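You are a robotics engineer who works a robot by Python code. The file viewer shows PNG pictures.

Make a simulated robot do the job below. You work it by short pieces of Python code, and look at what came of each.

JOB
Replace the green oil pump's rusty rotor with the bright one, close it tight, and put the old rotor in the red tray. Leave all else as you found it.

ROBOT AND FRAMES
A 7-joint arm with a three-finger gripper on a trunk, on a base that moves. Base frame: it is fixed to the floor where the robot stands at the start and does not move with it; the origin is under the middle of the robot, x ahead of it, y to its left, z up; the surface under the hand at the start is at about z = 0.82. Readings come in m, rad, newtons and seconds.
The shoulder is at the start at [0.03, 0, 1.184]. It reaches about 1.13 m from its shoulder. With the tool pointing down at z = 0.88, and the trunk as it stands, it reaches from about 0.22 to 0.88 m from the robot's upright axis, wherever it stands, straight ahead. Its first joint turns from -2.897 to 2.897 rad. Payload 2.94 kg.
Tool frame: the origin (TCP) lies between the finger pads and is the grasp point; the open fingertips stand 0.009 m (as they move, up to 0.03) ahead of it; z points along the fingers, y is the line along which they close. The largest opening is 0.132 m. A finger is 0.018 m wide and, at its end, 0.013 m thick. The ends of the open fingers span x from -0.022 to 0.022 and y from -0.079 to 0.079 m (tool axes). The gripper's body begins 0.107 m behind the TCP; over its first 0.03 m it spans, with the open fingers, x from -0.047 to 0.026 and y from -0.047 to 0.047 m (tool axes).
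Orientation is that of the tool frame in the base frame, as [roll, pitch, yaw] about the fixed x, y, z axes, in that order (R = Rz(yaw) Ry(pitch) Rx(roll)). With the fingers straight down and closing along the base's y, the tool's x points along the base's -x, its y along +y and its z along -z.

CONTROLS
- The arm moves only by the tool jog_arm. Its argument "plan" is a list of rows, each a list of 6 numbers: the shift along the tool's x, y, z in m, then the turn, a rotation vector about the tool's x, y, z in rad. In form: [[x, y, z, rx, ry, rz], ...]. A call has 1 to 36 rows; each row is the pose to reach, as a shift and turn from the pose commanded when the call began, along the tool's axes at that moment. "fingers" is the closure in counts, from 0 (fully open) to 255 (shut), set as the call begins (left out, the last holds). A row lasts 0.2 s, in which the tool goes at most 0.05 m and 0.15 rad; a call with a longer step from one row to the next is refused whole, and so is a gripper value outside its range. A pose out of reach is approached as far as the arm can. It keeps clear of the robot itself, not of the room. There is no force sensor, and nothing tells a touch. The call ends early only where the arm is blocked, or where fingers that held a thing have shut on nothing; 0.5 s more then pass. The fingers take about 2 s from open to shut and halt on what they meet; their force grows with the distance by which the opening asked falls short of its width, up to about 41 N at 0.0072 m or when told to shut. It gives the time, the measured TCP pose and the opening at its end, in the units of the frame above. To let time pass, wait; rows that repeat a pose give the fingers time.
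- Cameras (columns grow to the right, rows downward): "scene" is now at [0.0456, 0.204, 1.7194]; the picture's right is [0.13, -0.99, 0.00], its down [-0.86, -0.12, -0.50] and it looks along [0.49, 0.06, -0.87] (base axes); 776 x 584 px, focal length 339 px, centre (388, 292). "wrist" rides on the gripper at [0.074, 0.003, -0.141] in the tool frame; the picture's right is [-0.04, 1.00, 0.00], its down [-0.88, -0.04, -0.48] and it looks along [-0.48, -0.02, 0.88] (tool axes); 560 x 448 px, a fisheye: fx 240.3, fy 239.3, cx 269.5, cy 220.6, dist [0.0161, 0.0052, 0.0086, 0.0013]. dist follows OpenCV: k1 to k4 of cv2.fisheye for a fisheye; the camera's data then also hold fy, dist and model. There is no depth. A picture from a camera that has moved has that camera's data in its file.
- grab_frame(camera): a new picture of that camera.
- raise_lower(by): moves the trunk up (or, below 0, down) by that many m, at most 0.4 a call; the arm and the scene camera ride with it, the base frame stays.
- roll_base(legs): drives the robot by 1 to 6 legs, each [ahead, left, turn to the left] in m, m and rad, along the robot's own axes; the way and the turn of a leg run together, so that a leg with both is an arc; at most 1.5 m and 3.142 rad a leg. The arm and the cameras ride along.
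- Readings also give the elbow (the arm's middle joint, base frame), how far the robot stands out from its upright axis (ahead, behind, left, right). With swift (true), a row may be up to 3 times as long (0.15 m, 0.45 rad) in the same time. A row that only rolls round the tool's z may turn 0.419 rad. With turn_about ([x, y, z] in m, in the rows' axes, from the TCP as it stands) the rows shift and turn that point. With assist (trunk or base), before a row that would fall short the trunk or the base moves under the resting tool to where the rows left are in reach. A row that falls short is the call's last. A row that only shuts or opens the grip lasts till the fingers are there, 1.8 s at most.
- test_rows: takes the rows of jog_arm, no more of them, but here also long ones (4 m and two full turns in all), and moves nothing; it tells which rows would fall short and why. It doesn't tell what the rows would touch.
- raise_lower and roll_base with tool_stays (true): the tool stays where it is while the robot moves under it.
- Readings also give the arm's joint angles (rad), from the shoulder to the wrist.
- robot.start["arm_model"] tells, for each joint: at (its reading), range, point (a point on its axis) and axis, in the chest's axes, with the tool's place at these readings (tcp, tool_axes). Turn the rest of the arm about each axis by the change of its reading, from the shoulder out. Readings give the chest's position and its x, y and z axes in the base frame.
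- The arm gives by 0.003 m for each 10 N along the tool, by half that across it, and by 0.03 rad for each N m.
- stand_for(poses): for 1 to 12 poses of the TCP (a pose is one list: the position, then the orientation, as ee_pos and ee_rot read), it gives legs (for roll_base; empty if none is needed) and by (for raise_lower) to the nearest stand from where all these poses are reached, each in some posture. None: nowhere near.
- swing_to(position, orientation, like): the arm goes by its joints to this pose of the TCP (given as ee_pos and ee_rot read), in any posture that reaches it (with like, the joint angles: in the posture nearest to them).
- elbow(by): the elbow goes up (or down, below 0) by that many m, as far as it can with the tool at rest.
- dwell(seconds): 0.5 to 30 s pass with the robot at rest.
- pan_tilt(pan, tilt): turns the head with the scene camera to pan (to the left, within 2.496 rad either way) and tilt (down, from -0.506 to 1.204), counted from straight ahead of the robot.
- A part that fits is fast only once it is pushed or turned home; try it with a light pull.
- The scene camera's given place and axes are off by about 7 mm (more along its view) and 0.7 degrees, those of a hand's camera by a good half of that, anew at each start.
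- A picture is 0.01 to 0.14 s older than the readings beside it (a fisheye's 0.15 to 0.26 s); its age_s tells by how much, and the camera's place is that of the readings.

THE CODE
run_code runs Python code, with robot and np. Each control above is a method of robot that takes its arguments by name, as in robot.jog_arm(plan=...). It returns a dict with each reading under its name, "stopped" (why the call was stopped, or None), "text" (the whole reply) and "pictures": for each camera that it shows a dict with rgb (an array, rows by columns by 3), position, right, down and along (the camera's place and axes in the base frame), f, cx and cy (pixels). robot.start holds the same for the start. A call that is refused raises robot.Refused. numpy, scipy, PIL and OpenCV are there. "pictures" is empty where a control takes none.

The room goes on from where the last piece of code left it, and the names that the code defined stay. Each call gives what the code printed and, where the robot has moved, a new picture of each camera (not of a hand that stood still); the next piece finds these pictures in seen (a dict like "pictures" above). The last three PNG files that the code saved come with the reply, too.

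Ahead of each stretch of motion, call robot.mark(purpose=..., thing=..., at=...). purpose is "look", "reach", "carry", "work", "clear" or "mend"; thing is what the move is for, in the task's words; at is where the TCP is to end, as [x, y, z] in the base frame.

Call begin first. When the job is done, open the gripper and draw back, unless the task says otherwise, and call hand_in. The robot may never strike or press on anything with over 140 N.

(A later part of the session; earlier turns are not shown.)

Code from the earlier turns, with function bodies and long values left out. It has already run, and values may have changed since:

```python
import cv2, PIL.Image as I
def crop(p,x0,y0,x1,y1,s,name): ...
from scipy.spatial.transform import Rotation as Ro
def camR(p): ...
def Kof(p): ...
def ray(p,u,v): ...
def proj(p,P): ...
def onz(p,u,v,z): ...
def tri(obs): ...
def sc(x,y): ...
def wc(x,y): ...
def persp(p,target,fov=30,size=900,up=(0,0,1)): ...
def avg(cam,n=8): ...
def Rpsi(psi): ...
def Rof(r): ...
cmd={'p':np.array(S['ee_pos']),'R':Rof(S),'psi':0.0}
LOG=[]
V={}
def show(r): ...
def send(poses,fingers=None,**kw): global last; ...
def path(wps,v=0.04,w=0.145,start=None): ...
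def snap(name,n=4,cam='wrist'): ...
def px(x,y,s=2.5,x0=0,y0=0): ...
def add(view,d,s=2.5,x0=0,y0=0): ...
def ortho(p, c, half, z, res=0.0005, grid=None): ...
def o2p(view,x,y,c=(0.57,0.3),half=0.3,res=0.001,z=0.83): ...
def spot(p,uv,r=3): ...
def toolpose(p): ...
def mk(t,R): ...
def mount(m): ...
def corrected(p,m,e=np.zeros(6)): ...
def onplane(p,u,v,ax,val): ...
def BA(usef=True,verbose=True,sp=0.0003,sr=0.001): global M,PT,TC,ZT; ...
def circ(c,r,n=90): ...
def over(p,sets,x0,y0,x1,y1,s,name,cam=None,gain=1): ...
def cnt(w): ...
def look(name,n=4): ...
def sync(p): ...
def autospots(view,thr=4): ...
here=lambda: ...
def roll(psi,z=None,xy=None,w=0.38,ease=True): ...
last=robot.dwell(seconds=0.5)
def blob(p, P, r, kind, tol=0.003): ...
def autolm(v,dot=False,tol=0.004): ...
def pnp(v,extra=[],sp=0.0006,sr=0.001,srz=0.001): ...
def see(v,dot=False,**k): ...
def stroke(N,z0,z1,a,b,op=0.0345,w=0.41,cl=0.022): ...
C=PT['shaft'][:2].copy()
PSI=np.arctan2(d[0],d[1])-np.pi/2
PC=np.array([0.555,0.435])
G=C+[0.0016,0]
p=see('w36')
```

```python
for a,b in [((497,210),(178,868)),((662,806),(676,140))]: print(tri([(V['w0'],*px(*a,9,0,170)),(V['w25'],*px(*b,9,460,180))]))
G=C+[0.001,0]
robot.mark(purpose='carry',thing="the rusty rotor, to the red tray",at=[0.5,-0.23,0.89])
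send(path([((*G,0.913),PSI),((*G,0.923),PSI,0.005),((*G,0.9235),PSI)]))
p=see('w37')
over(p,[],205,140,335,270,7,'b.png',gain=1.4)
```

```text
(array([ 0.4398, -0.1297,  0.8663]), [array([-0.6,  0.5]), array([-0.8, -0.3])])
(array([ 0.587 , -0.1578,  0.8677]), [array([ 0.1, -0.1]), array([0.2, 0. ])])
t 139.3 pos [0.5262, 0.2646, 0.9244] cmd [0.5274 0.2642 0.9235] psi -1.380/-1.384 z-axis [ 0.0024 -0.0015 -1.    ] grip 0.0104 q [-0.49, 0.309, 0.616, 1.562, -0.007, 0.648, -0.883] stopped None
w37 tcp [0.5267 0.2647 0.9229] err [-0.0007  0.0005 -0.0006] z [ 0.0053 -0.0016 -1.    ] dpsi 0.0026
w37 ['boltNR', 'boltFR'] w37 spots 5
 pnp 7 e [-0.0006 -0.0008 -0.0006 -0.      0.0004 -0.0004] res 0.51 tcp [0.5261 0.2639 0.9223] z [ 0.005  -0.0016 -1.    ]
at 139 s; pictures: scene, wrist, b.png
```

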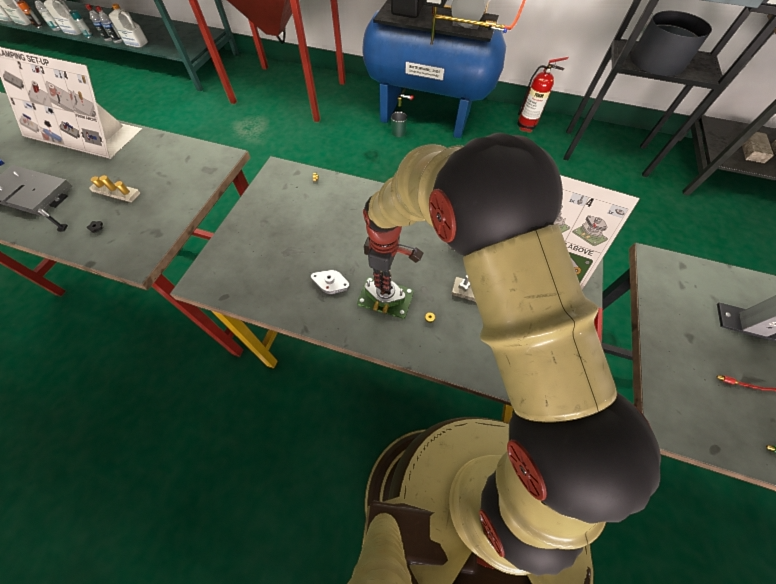

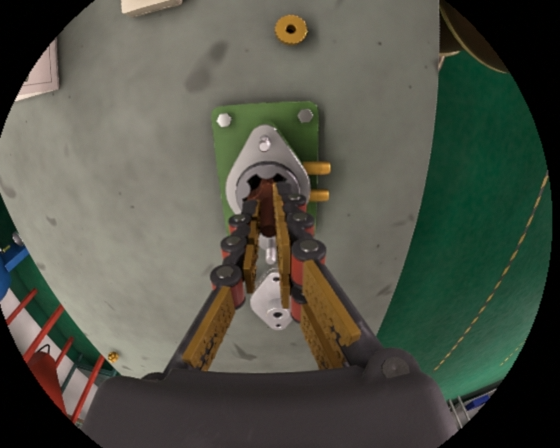

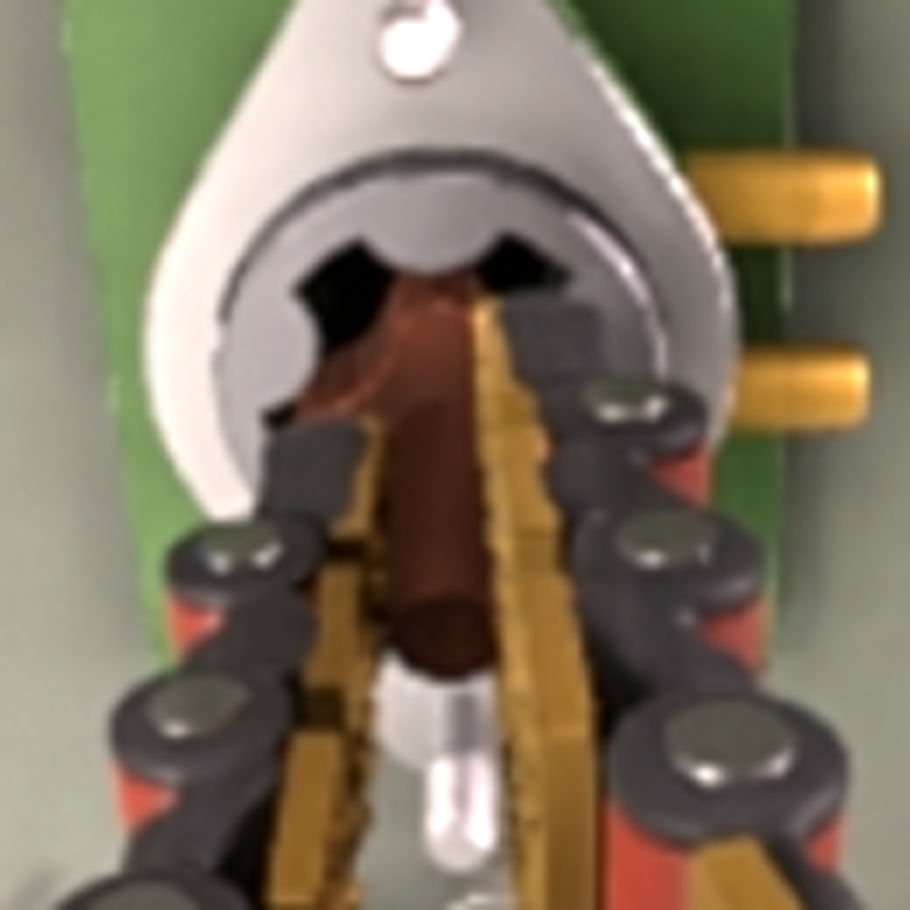

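```python
send(path([((*G,0.945),PSI,0.0075),((*G,0.983),PSI,0.02),((*G,0.985),PSI)]))
p=see('w38');s=snap('s38',4,'scene')
I.fromarray(np.hstack([over(V[k],[],215,130,325,260,6,None,gain=1.4) for k in ('w37','w38')])).save('b.png')
crop(s,345,245,425,330,10,'a.png')
I.fromarray(np.hstack([persp(V[k],(0.585,0.03,0.86),24,460) for k in ('w21','w20','w2')])).save('c.png')
```

```text
t 140.9 pos [0.5274, 0.2655, 0.9853] cmd [0.5274 0.2642 0.985 ] psi -1.380/-1.384 z-axis [-0.0049 -0.0062 -1.    ] grip 0.0099 q [-0.49, 0.237, 0.564, 1.576, -0.002, 0.764, -0.888] stopped None
w38 tcp [0.5264 0.2659 0.985 ] err [-0.001   0.0017  0.    ] z [-0.004  -0.0044 -1.    ] dpsi 0.0022
w38 ['boltNR', 'boltFR'] w38 spots 5
 pnp 7 e [ 0.0001 -0.0012  0.0006 -0.0004 -0.0007  0.    ] res 0.57 tcp [0.5265 0.2647 0.9856] z [-0.0033 -0.0047 -1.    ]
at 141 s; pictures: scene, wrist, b.png, a.png, c.png
```

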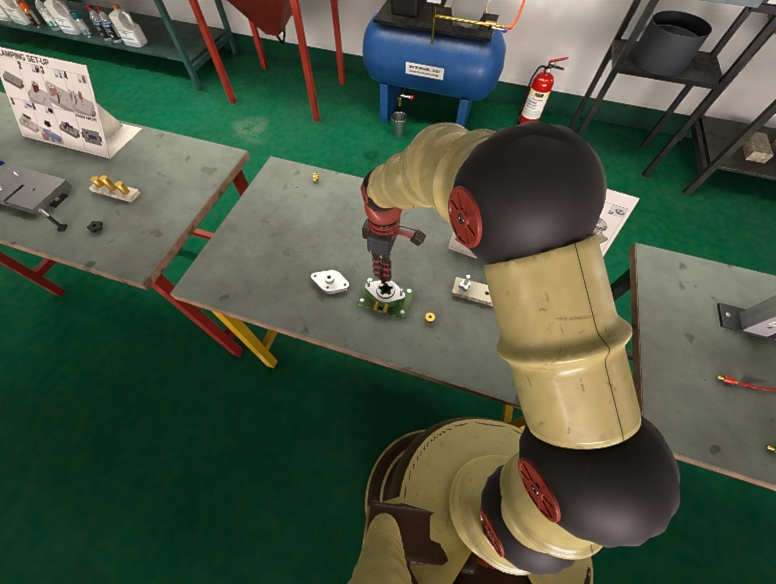

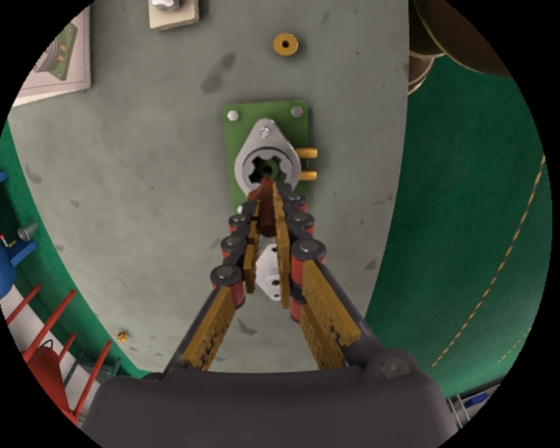

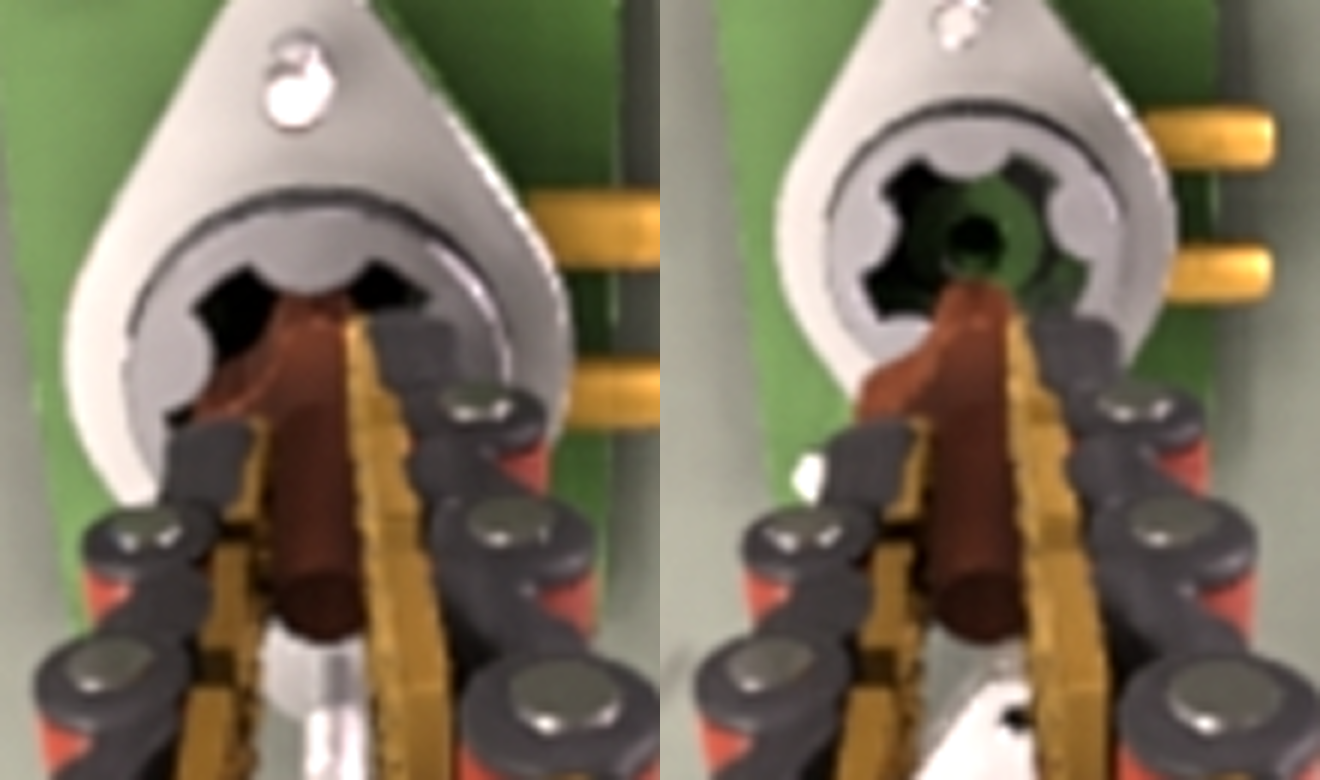

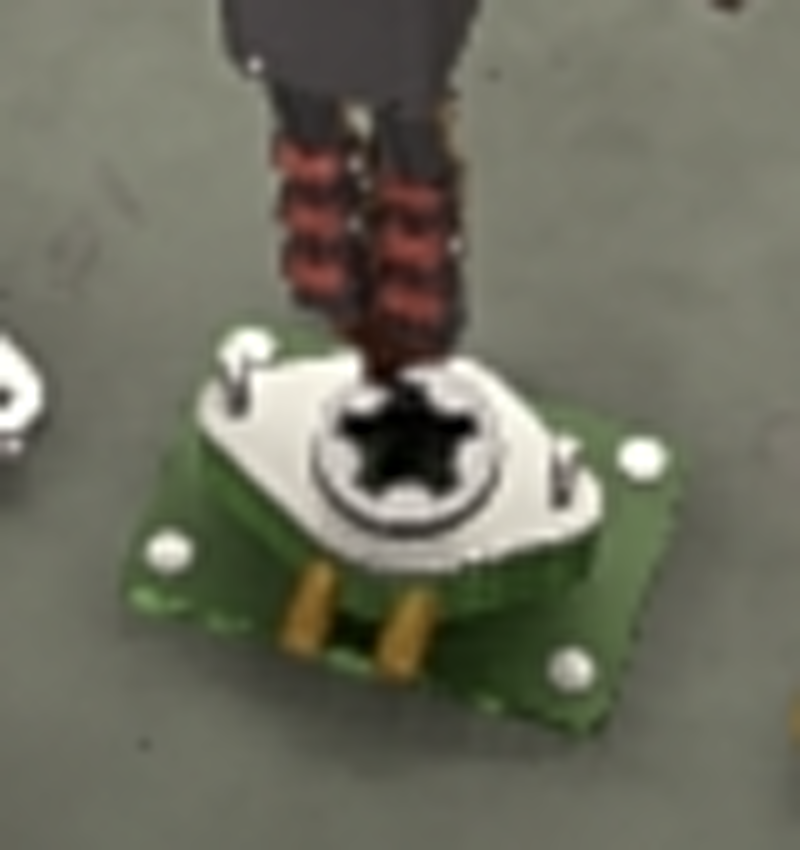

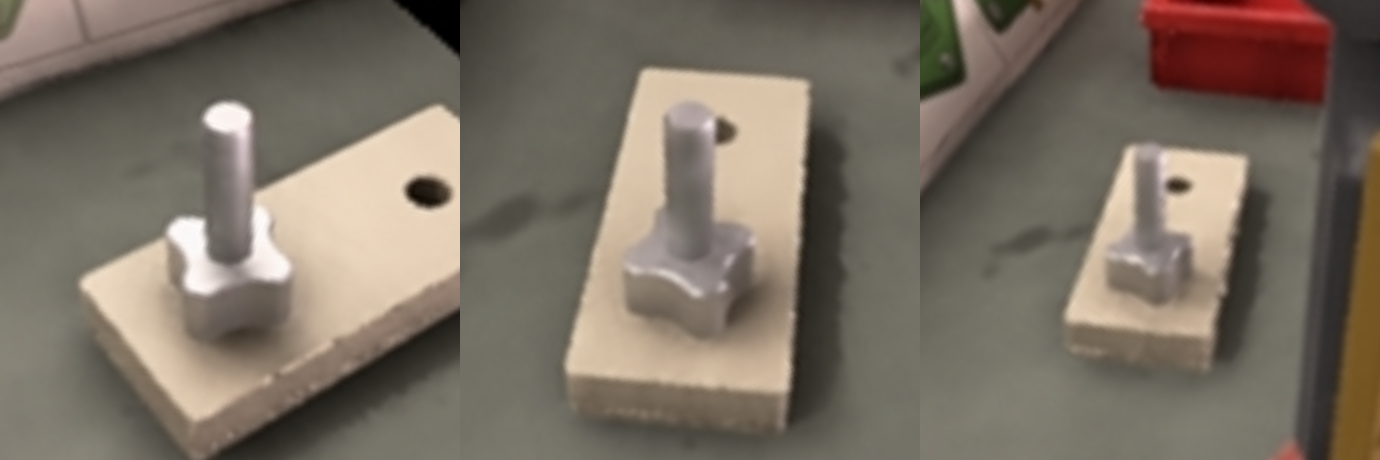

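```python
def rowsR(poses): return [[float(x) for x in np.r_[cmd['R'].T@(np.array(p)-cmd['p']),Ro.from_matrix(cmd['R'].T@R).as_rotvec()]] for p,R in poses]
def sendR(poses,fingers=None,psi=None,**kw):
    global last
    if fingers is not None: kw['fingers']=int(fingers)
    r=robot.jog_arm(plan=rowsR(poses),**kw)
    cmd.update(p=np.array(poses[-1][0],float),R=poses[-1][1])
    if psi is not None: cmd['psi']=psi
    last=r;LOG.append(r);show(r)
    if r['stopped']: print(r['text'])
    return r
def pathR(wps,v=0.045,w=0.14,start=None):
    p0,Ra=(cmd['p'],cmd['R']) if start is None else start;out=[]
    for wp in wps:
        p,R=np.array(wp[0],float),wp[1];vv=wp[2] if len(wp)>2 else v;rv=Ro.from_matrix(Ra.T@R).as_rotvec()
        n=max(1,int(np.ceil(max(np.linalg.norm(p-p0)/vv,np.linalg.norm(rv)/w)-1e-9)))
        out+=[(p0+(p-p0)*(i+1)/n,Ra@Ro.from_rotvec(rv*(i+1)/n).as_matrix()) for i in range(n)];p0,Ra=p,R
    return out
def Ry(a): return Ro.from_rotvec([0,a,0]).as_matrix()
TR=np.array([0.497,-0.232]);Rp=Rpsi(PSI)
pl=pathR([((0.521,0.17,0.99),Rp@Ry(0.1)),((0.503,-0.13,0.975),Rp@Ry(0.65)),((0.498,-0.21,0.945),Rp@Ry(0.83)),((*TR,0.90),Rp@Ry(0.87)),((*TR,0.888),Rp@Ry(0.87)),((*TR,0.886),Rp@Ry(0.87))])
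print(robot.test_rows(plan=rowsR(pl))['text'])
robot.mark(purpose='carry',thing="the rusty rotor, to the red tray",at=[*TR,0.874])
sendR(pl)
p=look('w39')
over(p,[],130,60,410,330,4,'a.png',gain=1.2)
```

```text
every row is in reach
t 145.0 pos [0.4952, -0.2305, 0.8865] cmd [ 0.497 -0.232  0.886] psi -1.381/-1.384 z-axis [-0.1458 -0.749  -0.6464] grip 0.0099 q [0.059, 0.403, 0.794, 1.571, -1.162, 0.97, -0.45] stopped None
w39 tcp [ 0.4963 -0.2315  0.8862] err [-0.0007  0.0005  0.0002] z [-0.1466 -0.7503 -0.6446] dpsi 0.0008
at 145 s; pictures: scene, wrist, a.png
```

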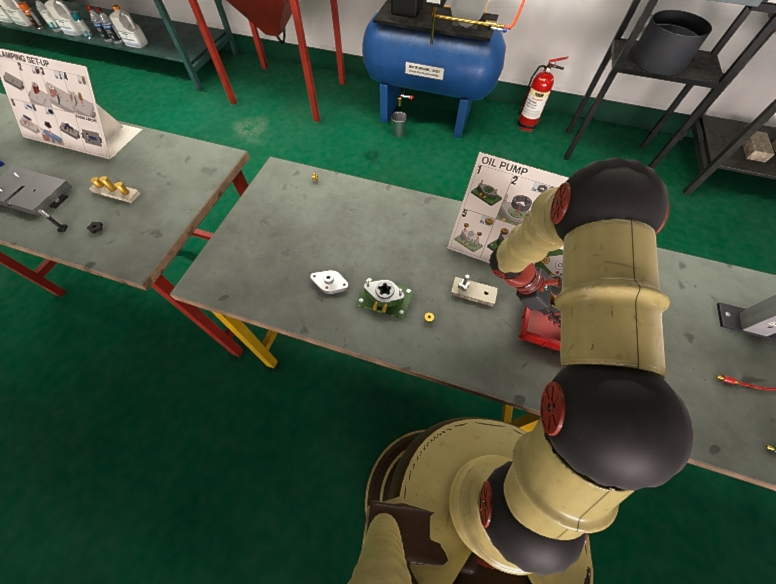

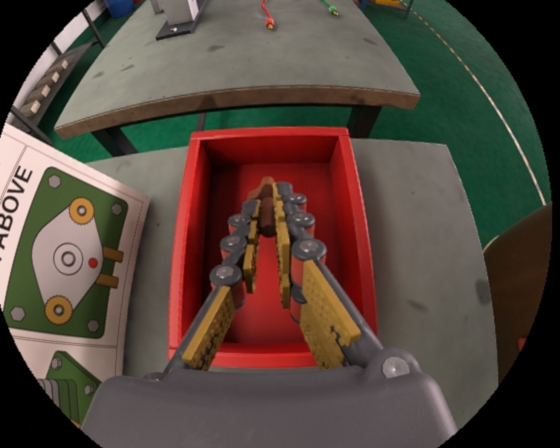

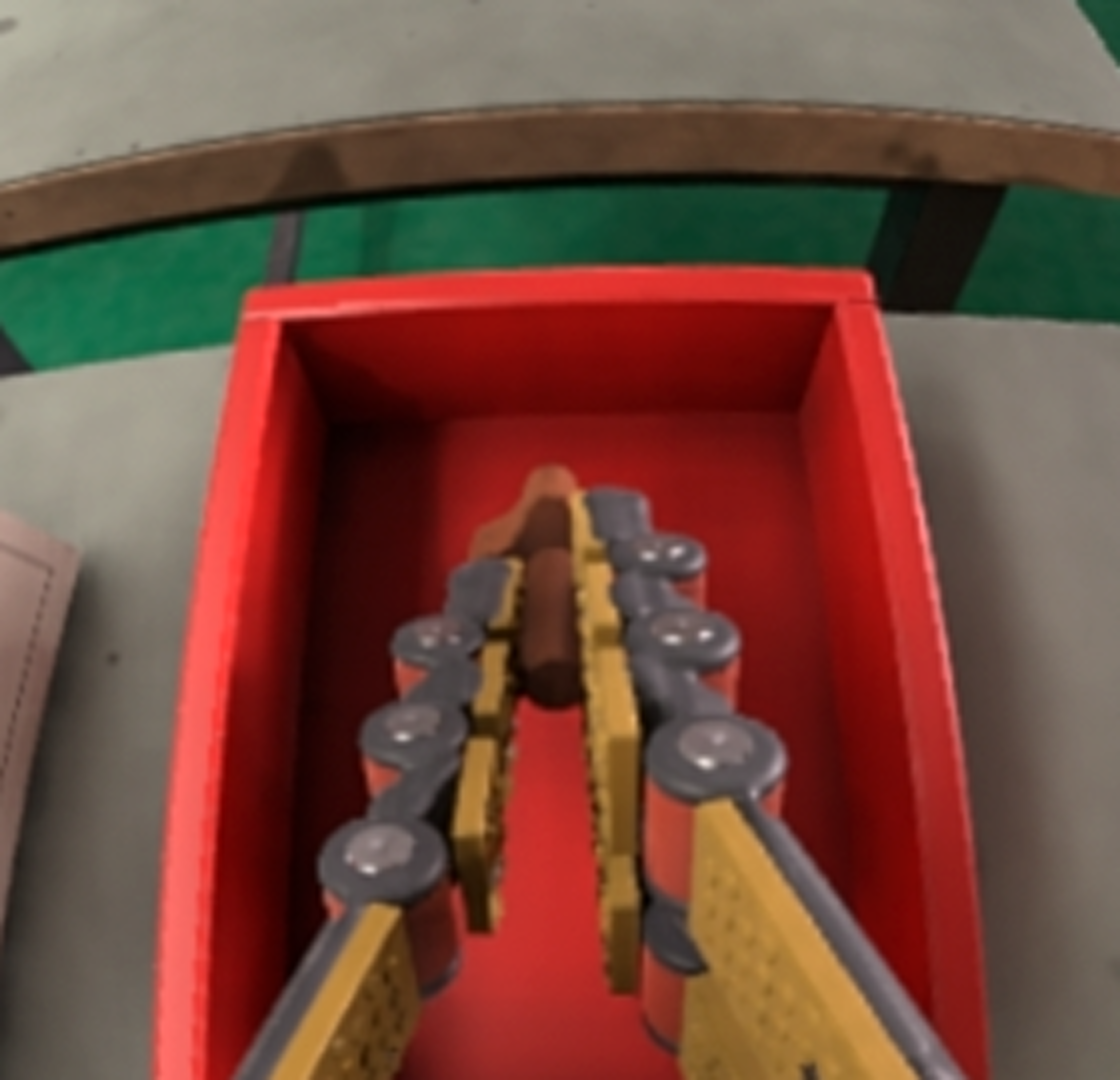

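```python
p=V['w39'];A=onz(p,*px(283,322,4,130,60),0.867);B=onz(p,*px(835,305,4,130,60),0.867);print(A,B,[(onz(p,*px(325,425,4,130,60),z),onz(p,*px(800,410,4,130,60),z)) for z in(0.82,0.825)])
sendR(pathR([((*TR,0.8745),Rp@Ry(0.87),0.005)]))
robot.mark(purpose='clear',thing="the rusty rotor",at=[*TR,0.93])
sendR([(cmd['p'],cmd['R'])],fingers=cnt(0.045))
p=look('w40');over(p,[],130,60,410,330,4,'a.png',gain=1.2)
def unpersp(p,target,fov,size,x,y,up=(0,0,1)):
    o=np.array(p['position']);a=np.array(target)-o;a/=np.linalg.norm(a);r=np.cross(a,up);r/=np.linalg.norm(r);d=np.cross(a,r);t=np.tan(np.radians(fov/2))
    return proj(p,o+a+(2*x/(size-1)-1)*t*r+(2*y/(size-1)-1)*t*d)
ob=[(V[k],*unpersp(V[k],(0.585,0.03,0.86),24,460,x,y)) for k,x,y in [('w21',227,117),('w20',690-460,117),('w2',1149-920,151)]]
NT,res=tri(ob);print(NT,res)
I.fromarray(np.hstack([ortho(V[k],NT,0.03,NT[2]-0.044,0.00012) for k in('w21','w20')])).save('b.png')
```

```text
[ 0.5375 -0.3384  0.867 ] [ 0.4115 -0.312   0.867 ] [(array([ 0.5384, -0.3404,  0.82  ]), array([ 0.4105, -0.314 ,  0.82  ])), (array([ 0.5375, -0.3367,  0.825 ]), array([ 0.4126, -0.3109,  0.825 ]))]
t 146.0 pos [0.496, -0.2307, 0.8757] cmd [ 0.497  -0.232   0.8745] psi -1.380/-1.384 z-axis [-0.1469 -0.7507 -0.6441] grip 0.0099 q [0.059, 0.426, 0.801, 1.555, -1.171, 0.965, -0.433] stopped None
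t 147.1 pos [0.4962, -0.2304, 0.8753] cmd [ 0.497  -0.232   0.8745] psi -1.381/-1.384 z-axis [-0.1482 -0.7505 -0.6441] grip 0.0444 q [0.059, 0.428, 0.801, 1.553, -1.171, 0.965, -0.435] stopped None
w40 tcp [ 0.4958 -0.2296  0.8744] err [-0.0012  0.0024 -0.0001] z [-0.1472 -0.7506 -0.6442] dpsi 0.0007
[0.5851 0.0307 0.8962] [array([-0.1, -0. ]), array([-0.1, -0.2]), array([-0. ,  0.1])]
at 147 s; pictures: scene, wrist, a.png, b.png
```

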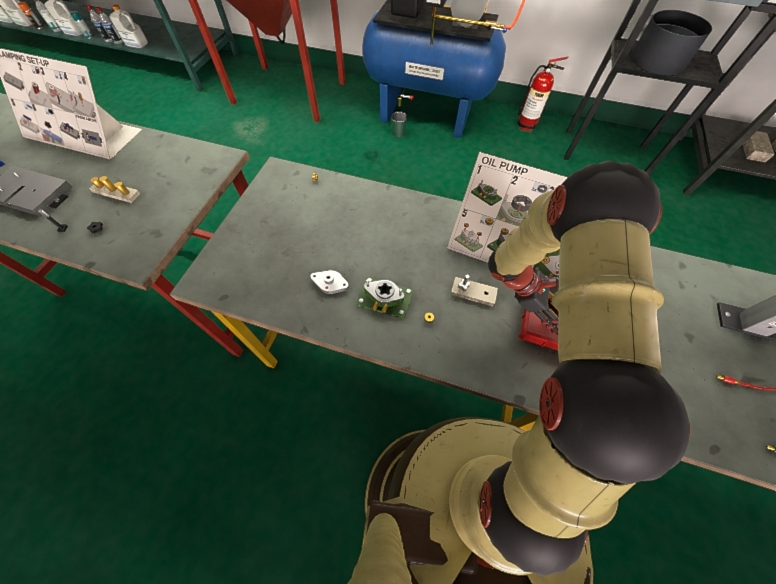

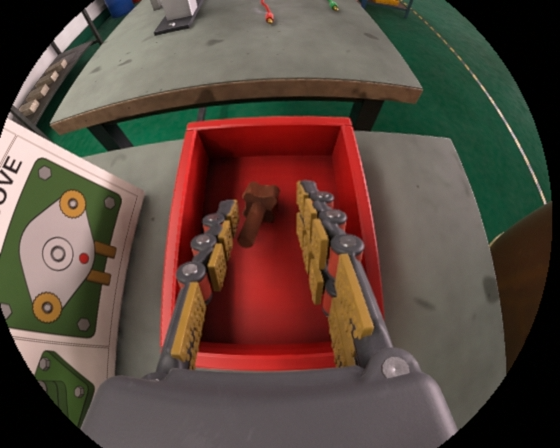

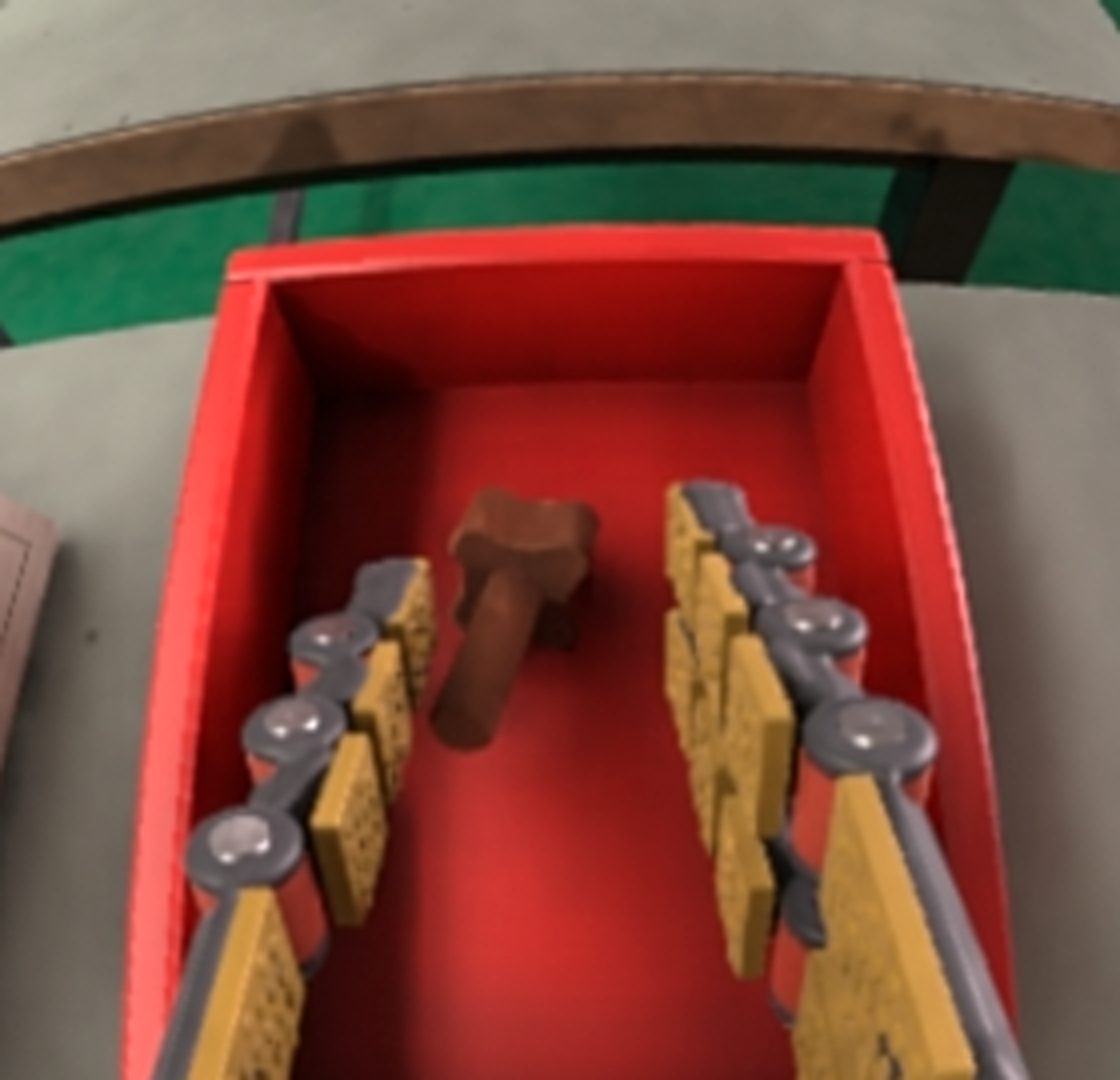

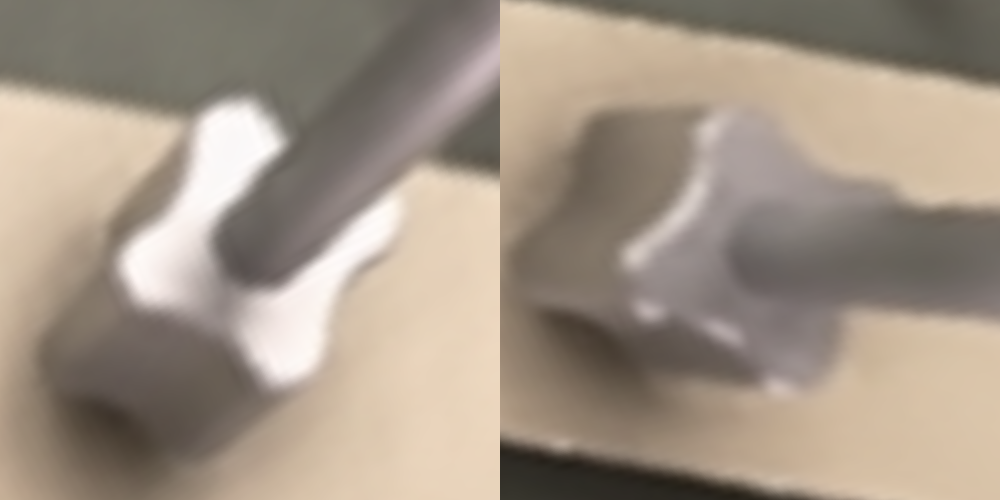

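```python
PN=PSI-0.41;N2=NT[:2].copy()
robot.mark(purpose='reach',thing="the bright rotor",at=[*N2,0.8955])
sendR(pathR([((0.501,-0.212,0.91),Rp@Ry(0.85)),((0.52,-0.15,0.95),Rpsi(PSI-0.1)@Ry(0.6)),((0.577,0.012,0.96),Rpsi(PN+0.03)@Ry(0.05)),((*N2,0.945),Rpsi(PN)),((*N2,0.944),Rpsi(PN))]),fingers=cnt(0.03),psi=PN)
p=see('w41')
I.fromarray(ortho(p,NT,0.035,0.8535,0.0001)).save('a.png')
over(p,[circ(NT,0.0055,30),[*p['tcp'][:2],NT[2]]],205,130,335,260,7,'b.png')
```

```text
t 149.9 pos [0.5835, 0.0331, 0.9436] cmd [0.5851 0.0307 0.944 ] psi -1.789/-1.794 z-axis [-0.0021 -0.0025 -1.    ] grip 0.0297 q [-0.059, 0.326, 0.494, 1.66, -0.005, 0.658, -1.728] stopped None
w41 tcp [0.5839 0.0319 0.9434] err [-0.0012  0.0012 -0.0006] z [-0.0028 -0.0034 -1.    ] dpsi 0.0030
w41 ['boltFR'] w41 spots 4
 pnp 5 e [-0.001  -0.0006  0.0007 -0.0001  0.0001  0.0006] res 0.60 tcp [0.5829 0.0312 0.9441] z [-0.0029 -0.0035 -1.    ]
at 150 s; pictures: scene, wrist, a.png, b.png
```

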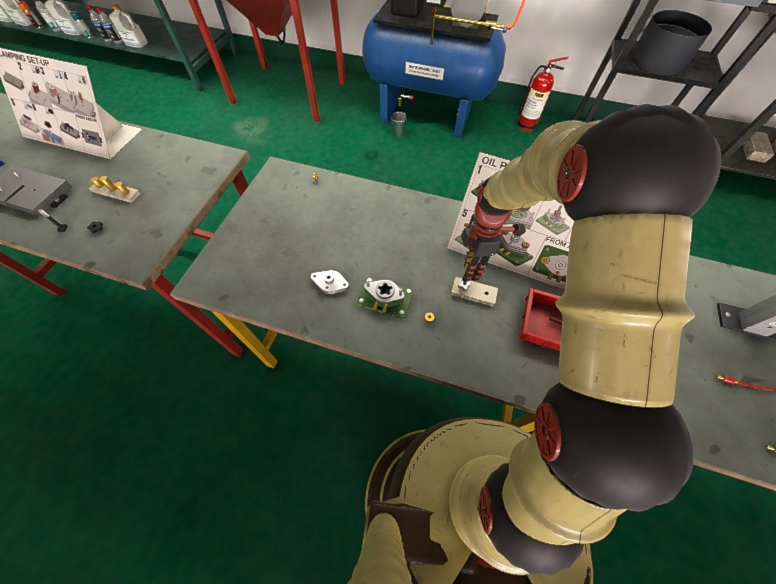

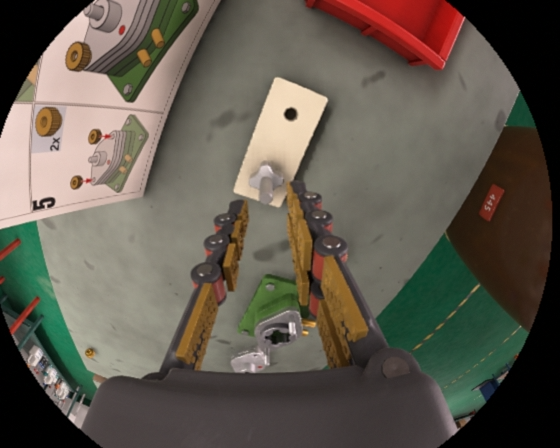

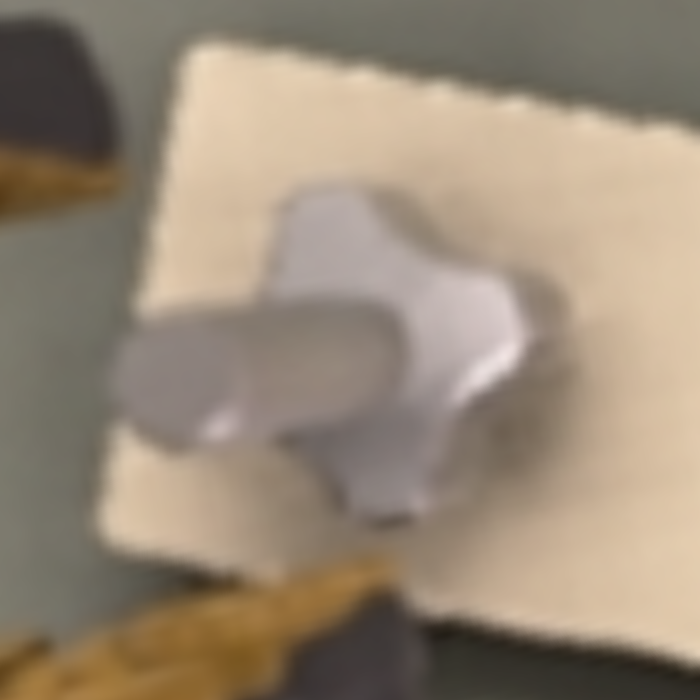

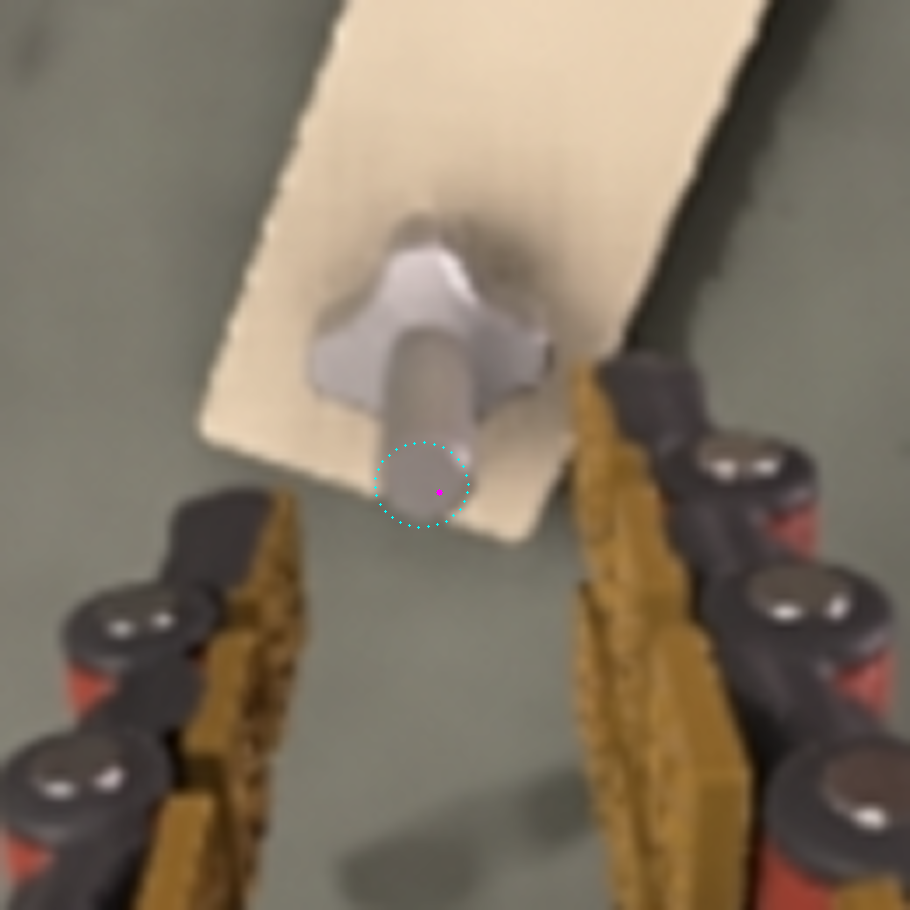

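```python
N3=np.array([0.5864,0.0294])
send(path([((*N3,0.8975),PN,0.024),((*N3,0.896),PN)]),fingers=cnt(0.022))
p=see('w42')
over(p,[circ(NT,0.0055,30),[*p['tcp'][:2],NT[2]],circ([*p['tcp'][:2],0.8535],0.0175)],205,140,335,270,7,'b.png')
```

```text
t 151.1 pos [0.5846, 0.0311, 0.8966] cmd [0.5864 0.0294 0.896 ] psi -1.789/-1.794 z-axis [-0.0041 -0.0029 -1.    ] grip 0.0227 q [-0.056, 0.398, 0.531, 1.632, -0.007, 0.581, -1.73] stopped None
w42 tcp [0.5858 0.0314 0.8945] err [-0.0006  0.002  -0.0015] z [-0.0037 -0.0033 -1.    ] dpsi 0.0024
w42 ['boltFR'] w42 spots 3
 pnp 4 e [-0.0011 -0.0015  0.0008  0.0002  0.0001  0.0005] res 0.69 tcp [0.5847 0.0299 0.8954] z [-0.0038 -0.0031 -1.    ]
at 151 s; pictures: scene, wrist, b.png
```

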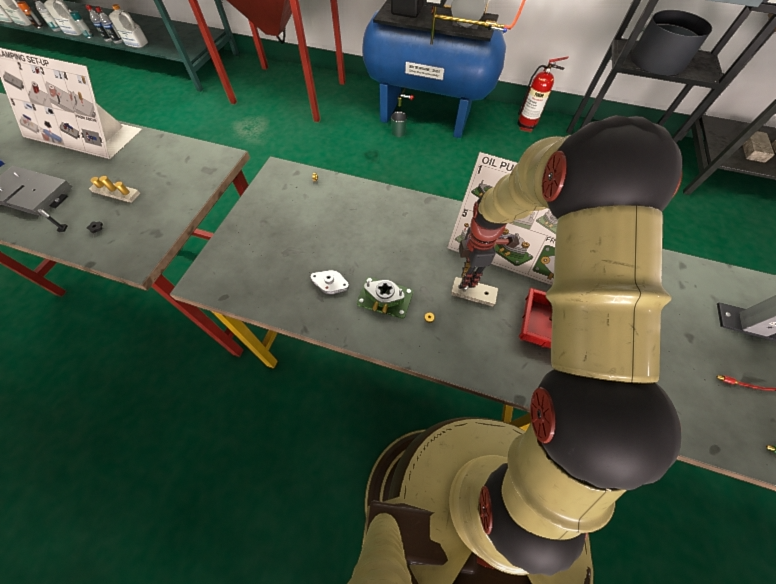

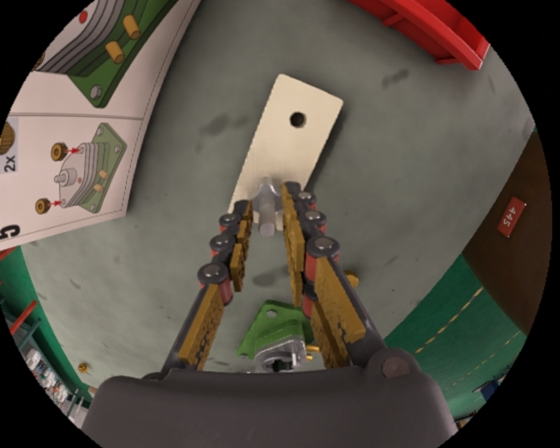

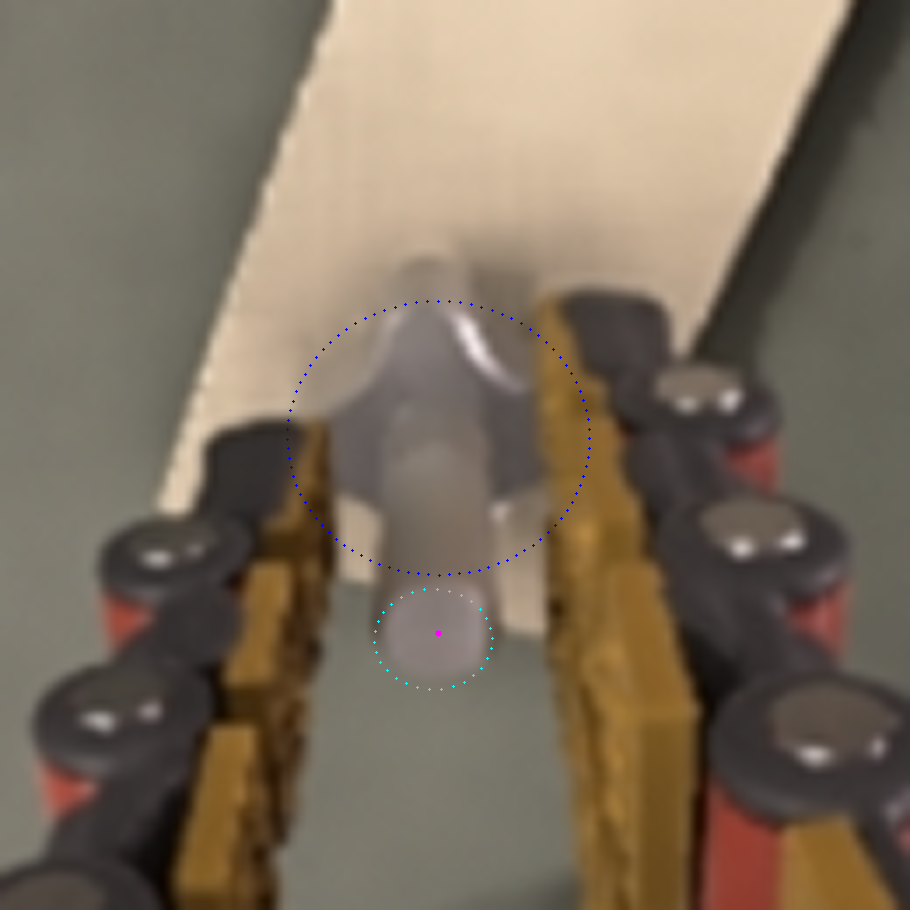

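```python
N3=N3+[0.0006,0]
send([(np.array([*N3,0.896]),PN)],fingers=cnt(0.0062))
robot.mark(purpose='carry',thing="the bright rotor, into the pump",at=[*C,0.912])
send(path([((*N3,0.898),PN),((*N3,0.92),PN,0.0075),((*N3,0.921),PN)]))
p=see('w43')
I.fromarray(np.hstack([over(V[k],[],215,130,325,260,6,None,gain=1.2) for k in ('w38','w43')])).save('b.png')
```

```text
t 152.8 pos [0.585, 0.031, 0.8968] cmd [0.587  0.0294 0.896 ] psi -1.793/-1.794 z-axis [-0.0048 -0.0042 -1.    ] grip 0.0104 q [-0.054, 0.398, 0.531, 1.632, -0.003, 0.581, -1.735] stopped None
t 154.1 pos [0.5868, 0.0298, 0.9208] cmd [0.587  0.0294 0.921 ] psi -1.793/-1.794 z-axis [-0.0046 -0.0051 -1.    ] grip 0.0104 q [-0.054, 0.365, 0.513, 1.641, -0.003, 0.623, -1.735] stopped None
w43 tcp [0.5877 0.0309 0.9205] err [ 0.0007  0.0015 -0.0005] z [-0.0031 -0.0033 -1.    ] dpsi 0.0010
w43 ['boltFL', 'boltFR'] w43 spots 3
 pnp 5 e [-0.0005 -0.002   0.0004  0.0001  0.0002  0.0004] res 0.59 tcp [0.5872 0.0288 0.9209] z [-0.0032 -0.0032 -1.    ]
at 154 s; pictures: scene, wrist, b.png
```

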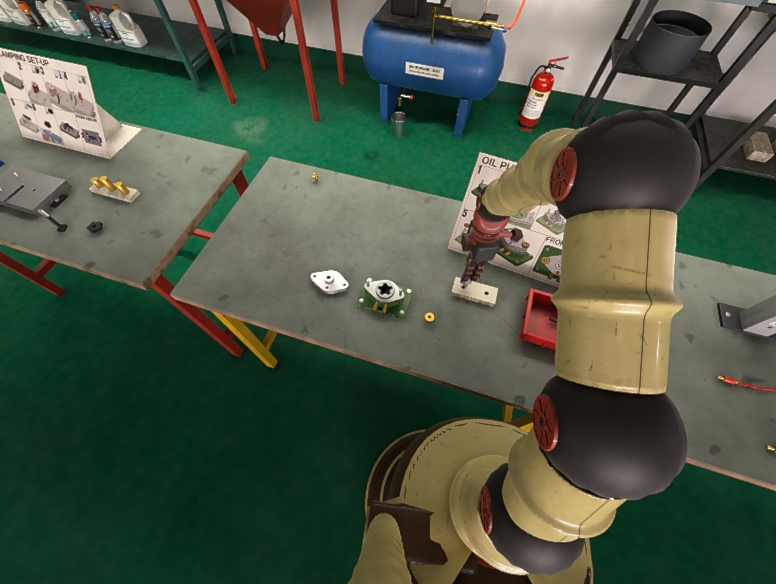

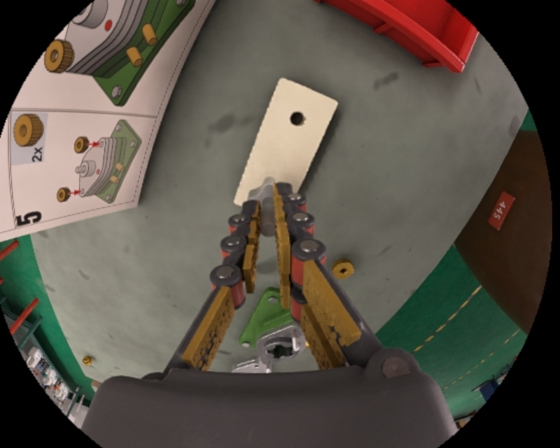

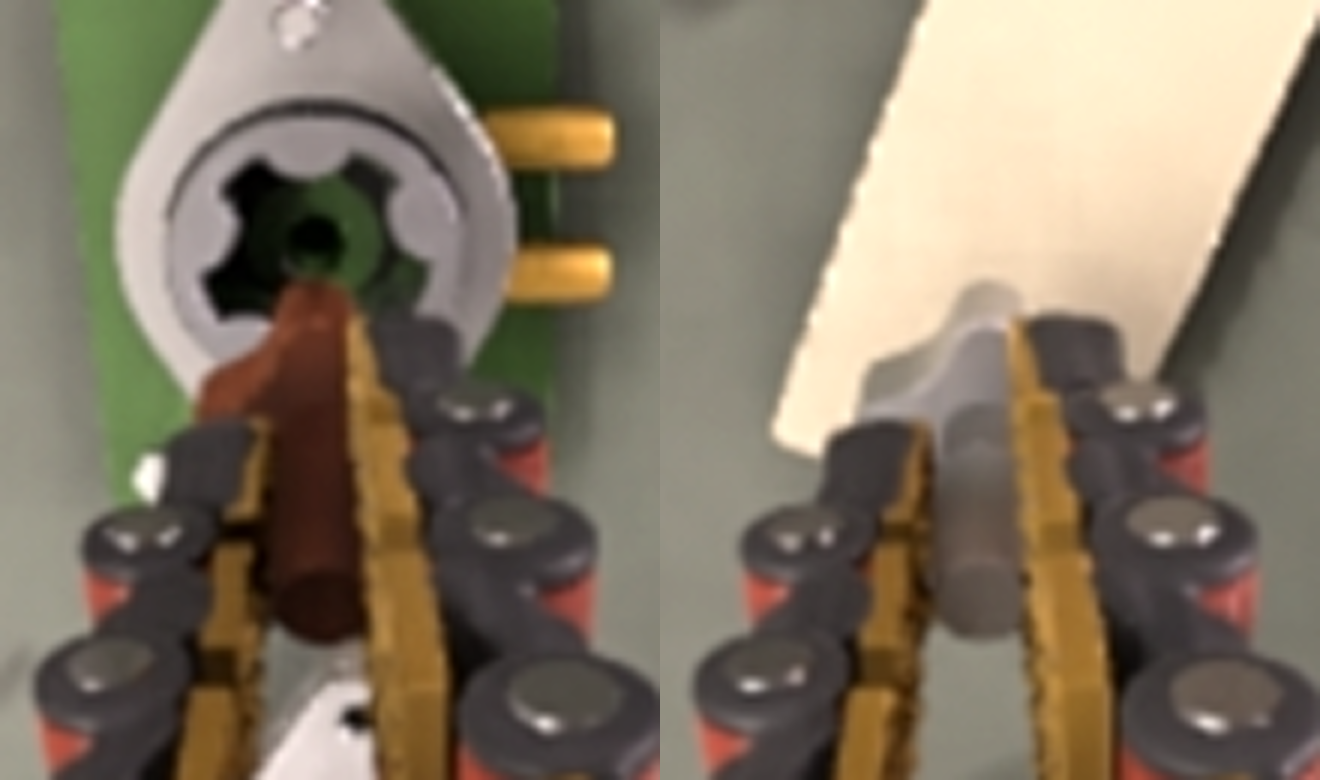

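```python
im=ortho(V['w34'],C,0.03,0.8695,0.0001).astype(np.float32)
ang=np.radians(np.arange(0,360,3));rr=np.arange(70,210)
def prof(c):
    out=[]
    for a in ang:
        x=(c[0]-rr*np.sin(a)).astype(np.float32)[None];y=(c[1]-rr*np.cos(a)).astype(np.float32)[None]
        s=cv2.remap(im,x,y,cv2.INTER_LINEAR)[0];g=s[:,0]-s[:,2];out.append(rr[np.argmax(g<0.5*g[:15].mean())]*1e-4)
    return np.array(out)
c=np.array([299.5,299.5])
for i in range(4):
    r=prof(c);c+=np.array([-(r*np.sin(ang)).mean(),-(r*np.cos(ang)).mean()])*2e4
ph=np.angle((r*np.exp(4j*ang)).sum())/4;co=[r.mean()]+[2*(r*np.cos(4*k*(ang-ph))).mean() for k in(1,2,3)]
print('centre',C-(c[::-1]-299.5)*1e-4,'phase',np.degrees(ph),co)
def lobes(th,x,y,z,n=120):
    a=np.linspace(0,2*np.pi,n,endpoint=False);r=co[0]+sum(co[k]*np.cos(4*k*a) for k in(1,2,3))
    return np.stack([x+r*np.cos(a+th),y+r*np.sin(a+th),z+0*a],1)
I.fromarray(np.hstack([over(V[k],[lobes(th,0,y,0.0435),lobes(th,0,y,0.0615),circ([0,y,0],0.0055,24),circ([0,y,0.0435],0.0055,24)],238,168,288,243,13,None,cam=TC,gain=g) for k,th,y,g in (('w38',0,0.0002,1.5),('w43',0.1,0.0002,1))])).save('b.png')
```

```text
centre [0.5264 0.2643] phase -11.13946941934705 [np.float64(0.014850833333333336), np.float64(0.0031510766763107574), np.float64(0.0002547014997674706), np.float64(-0.0002278423628973431)]
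at 154 s; pictures: b.png
```

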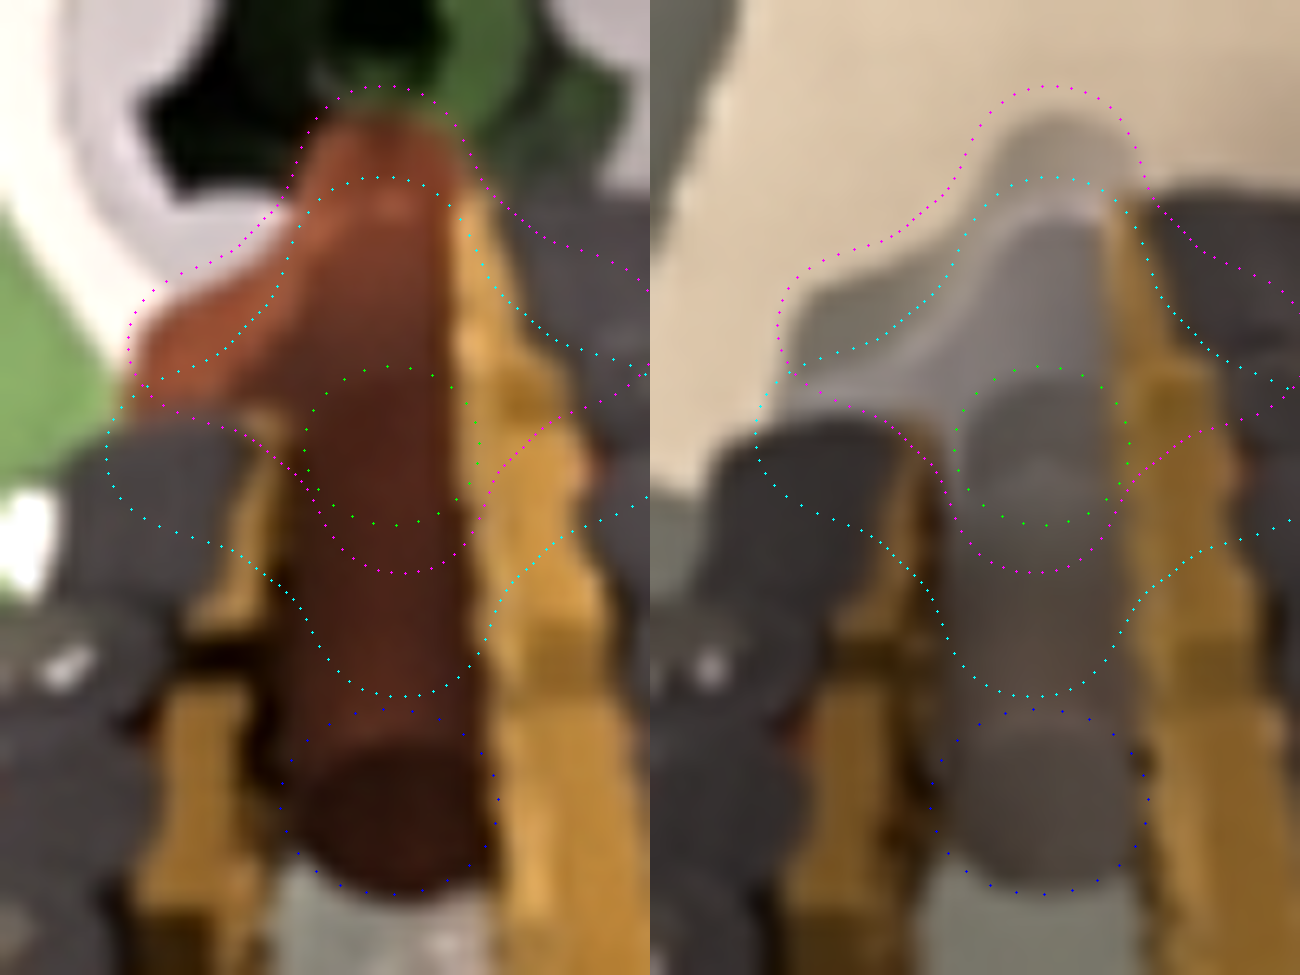

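```python
PI_=PSI-0.11;G=np.array([0.5276,0.2635])
send(path([((0.582,0.05,0.955),PN+0.03),((0.562,0.125,0.985),PN+0.15),((0.531,0.25,0.988),PI_),((*G,0.978),PI_),((*G,0.937),PI_,0.021),((*G,0.9355),PI_)]))
p=see('w44')
def inhand(p,P): return p['tcp']+np.asarray(P)@p['R'].T
print('rotor bottom',inhand(p,[-0.0005,0.0005,0.06]))
def o2(p,sets,c,half,z,res):
    im=ortho(p,c,half,z,res);cols=[(0,255,255),(255,0,255),(0,0,255),(0,255,0)]
    for i,P in enumerate(sets):
        for q in np.atleast_2d(P): cv2.circle(im,(int(round((c[1]+half-q[1])/res-.5)),int(round((c[0]+half-q[0])/res-.5))),1,cols[i],-1)
    return im
L=inhand(p,lobes(0.115,-0.0005,0.0005,0.06))
I.fromarray(np.hstack([o2(V[k],[L],C,0.033,0.8695,0.0001) for k in('w38','w44')])).save('a.png')
over(p,[lobes(0.115,0,0.0005,0.0435),lobes(0.115,0,0.0005,0.0615)],225,150,305,243,10,'b.png',cam=TC)
```

```text
t 157.2 pos [0.5274, 0.2648, 0.9356] cmd [0.5276 0.2635 0.9355] psi -1.498/-1.494 z-axis [-0.0008 -0.0029 -1.    ] grip 0.0104 q [-0.487, 0.349, 0.504, 1.628, -0.003, 0.654, -1.007] stopped None
w44 tcp [0.5284 0.2641 0.9349] err [ 0.0008  0.0006 -0.0006] z [ 0.0013 -0.0018 -1.    ] dpsi -0.0054
w44 ['boltNR', 'boltFR'] w44 spots 5
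 pnp 7 e [-0.0002  0.0001  0.0005  0.0002  0.0004 -0.0009] res 0.38 tcp [0.5282 0.2642 0.9354] z [ 0.001  -0.0016 -1.    ]
rotor bottom [0.5278 0.2647 0.8754]
at 157 s; pictures: scene, wrist, a.png, b.png
```

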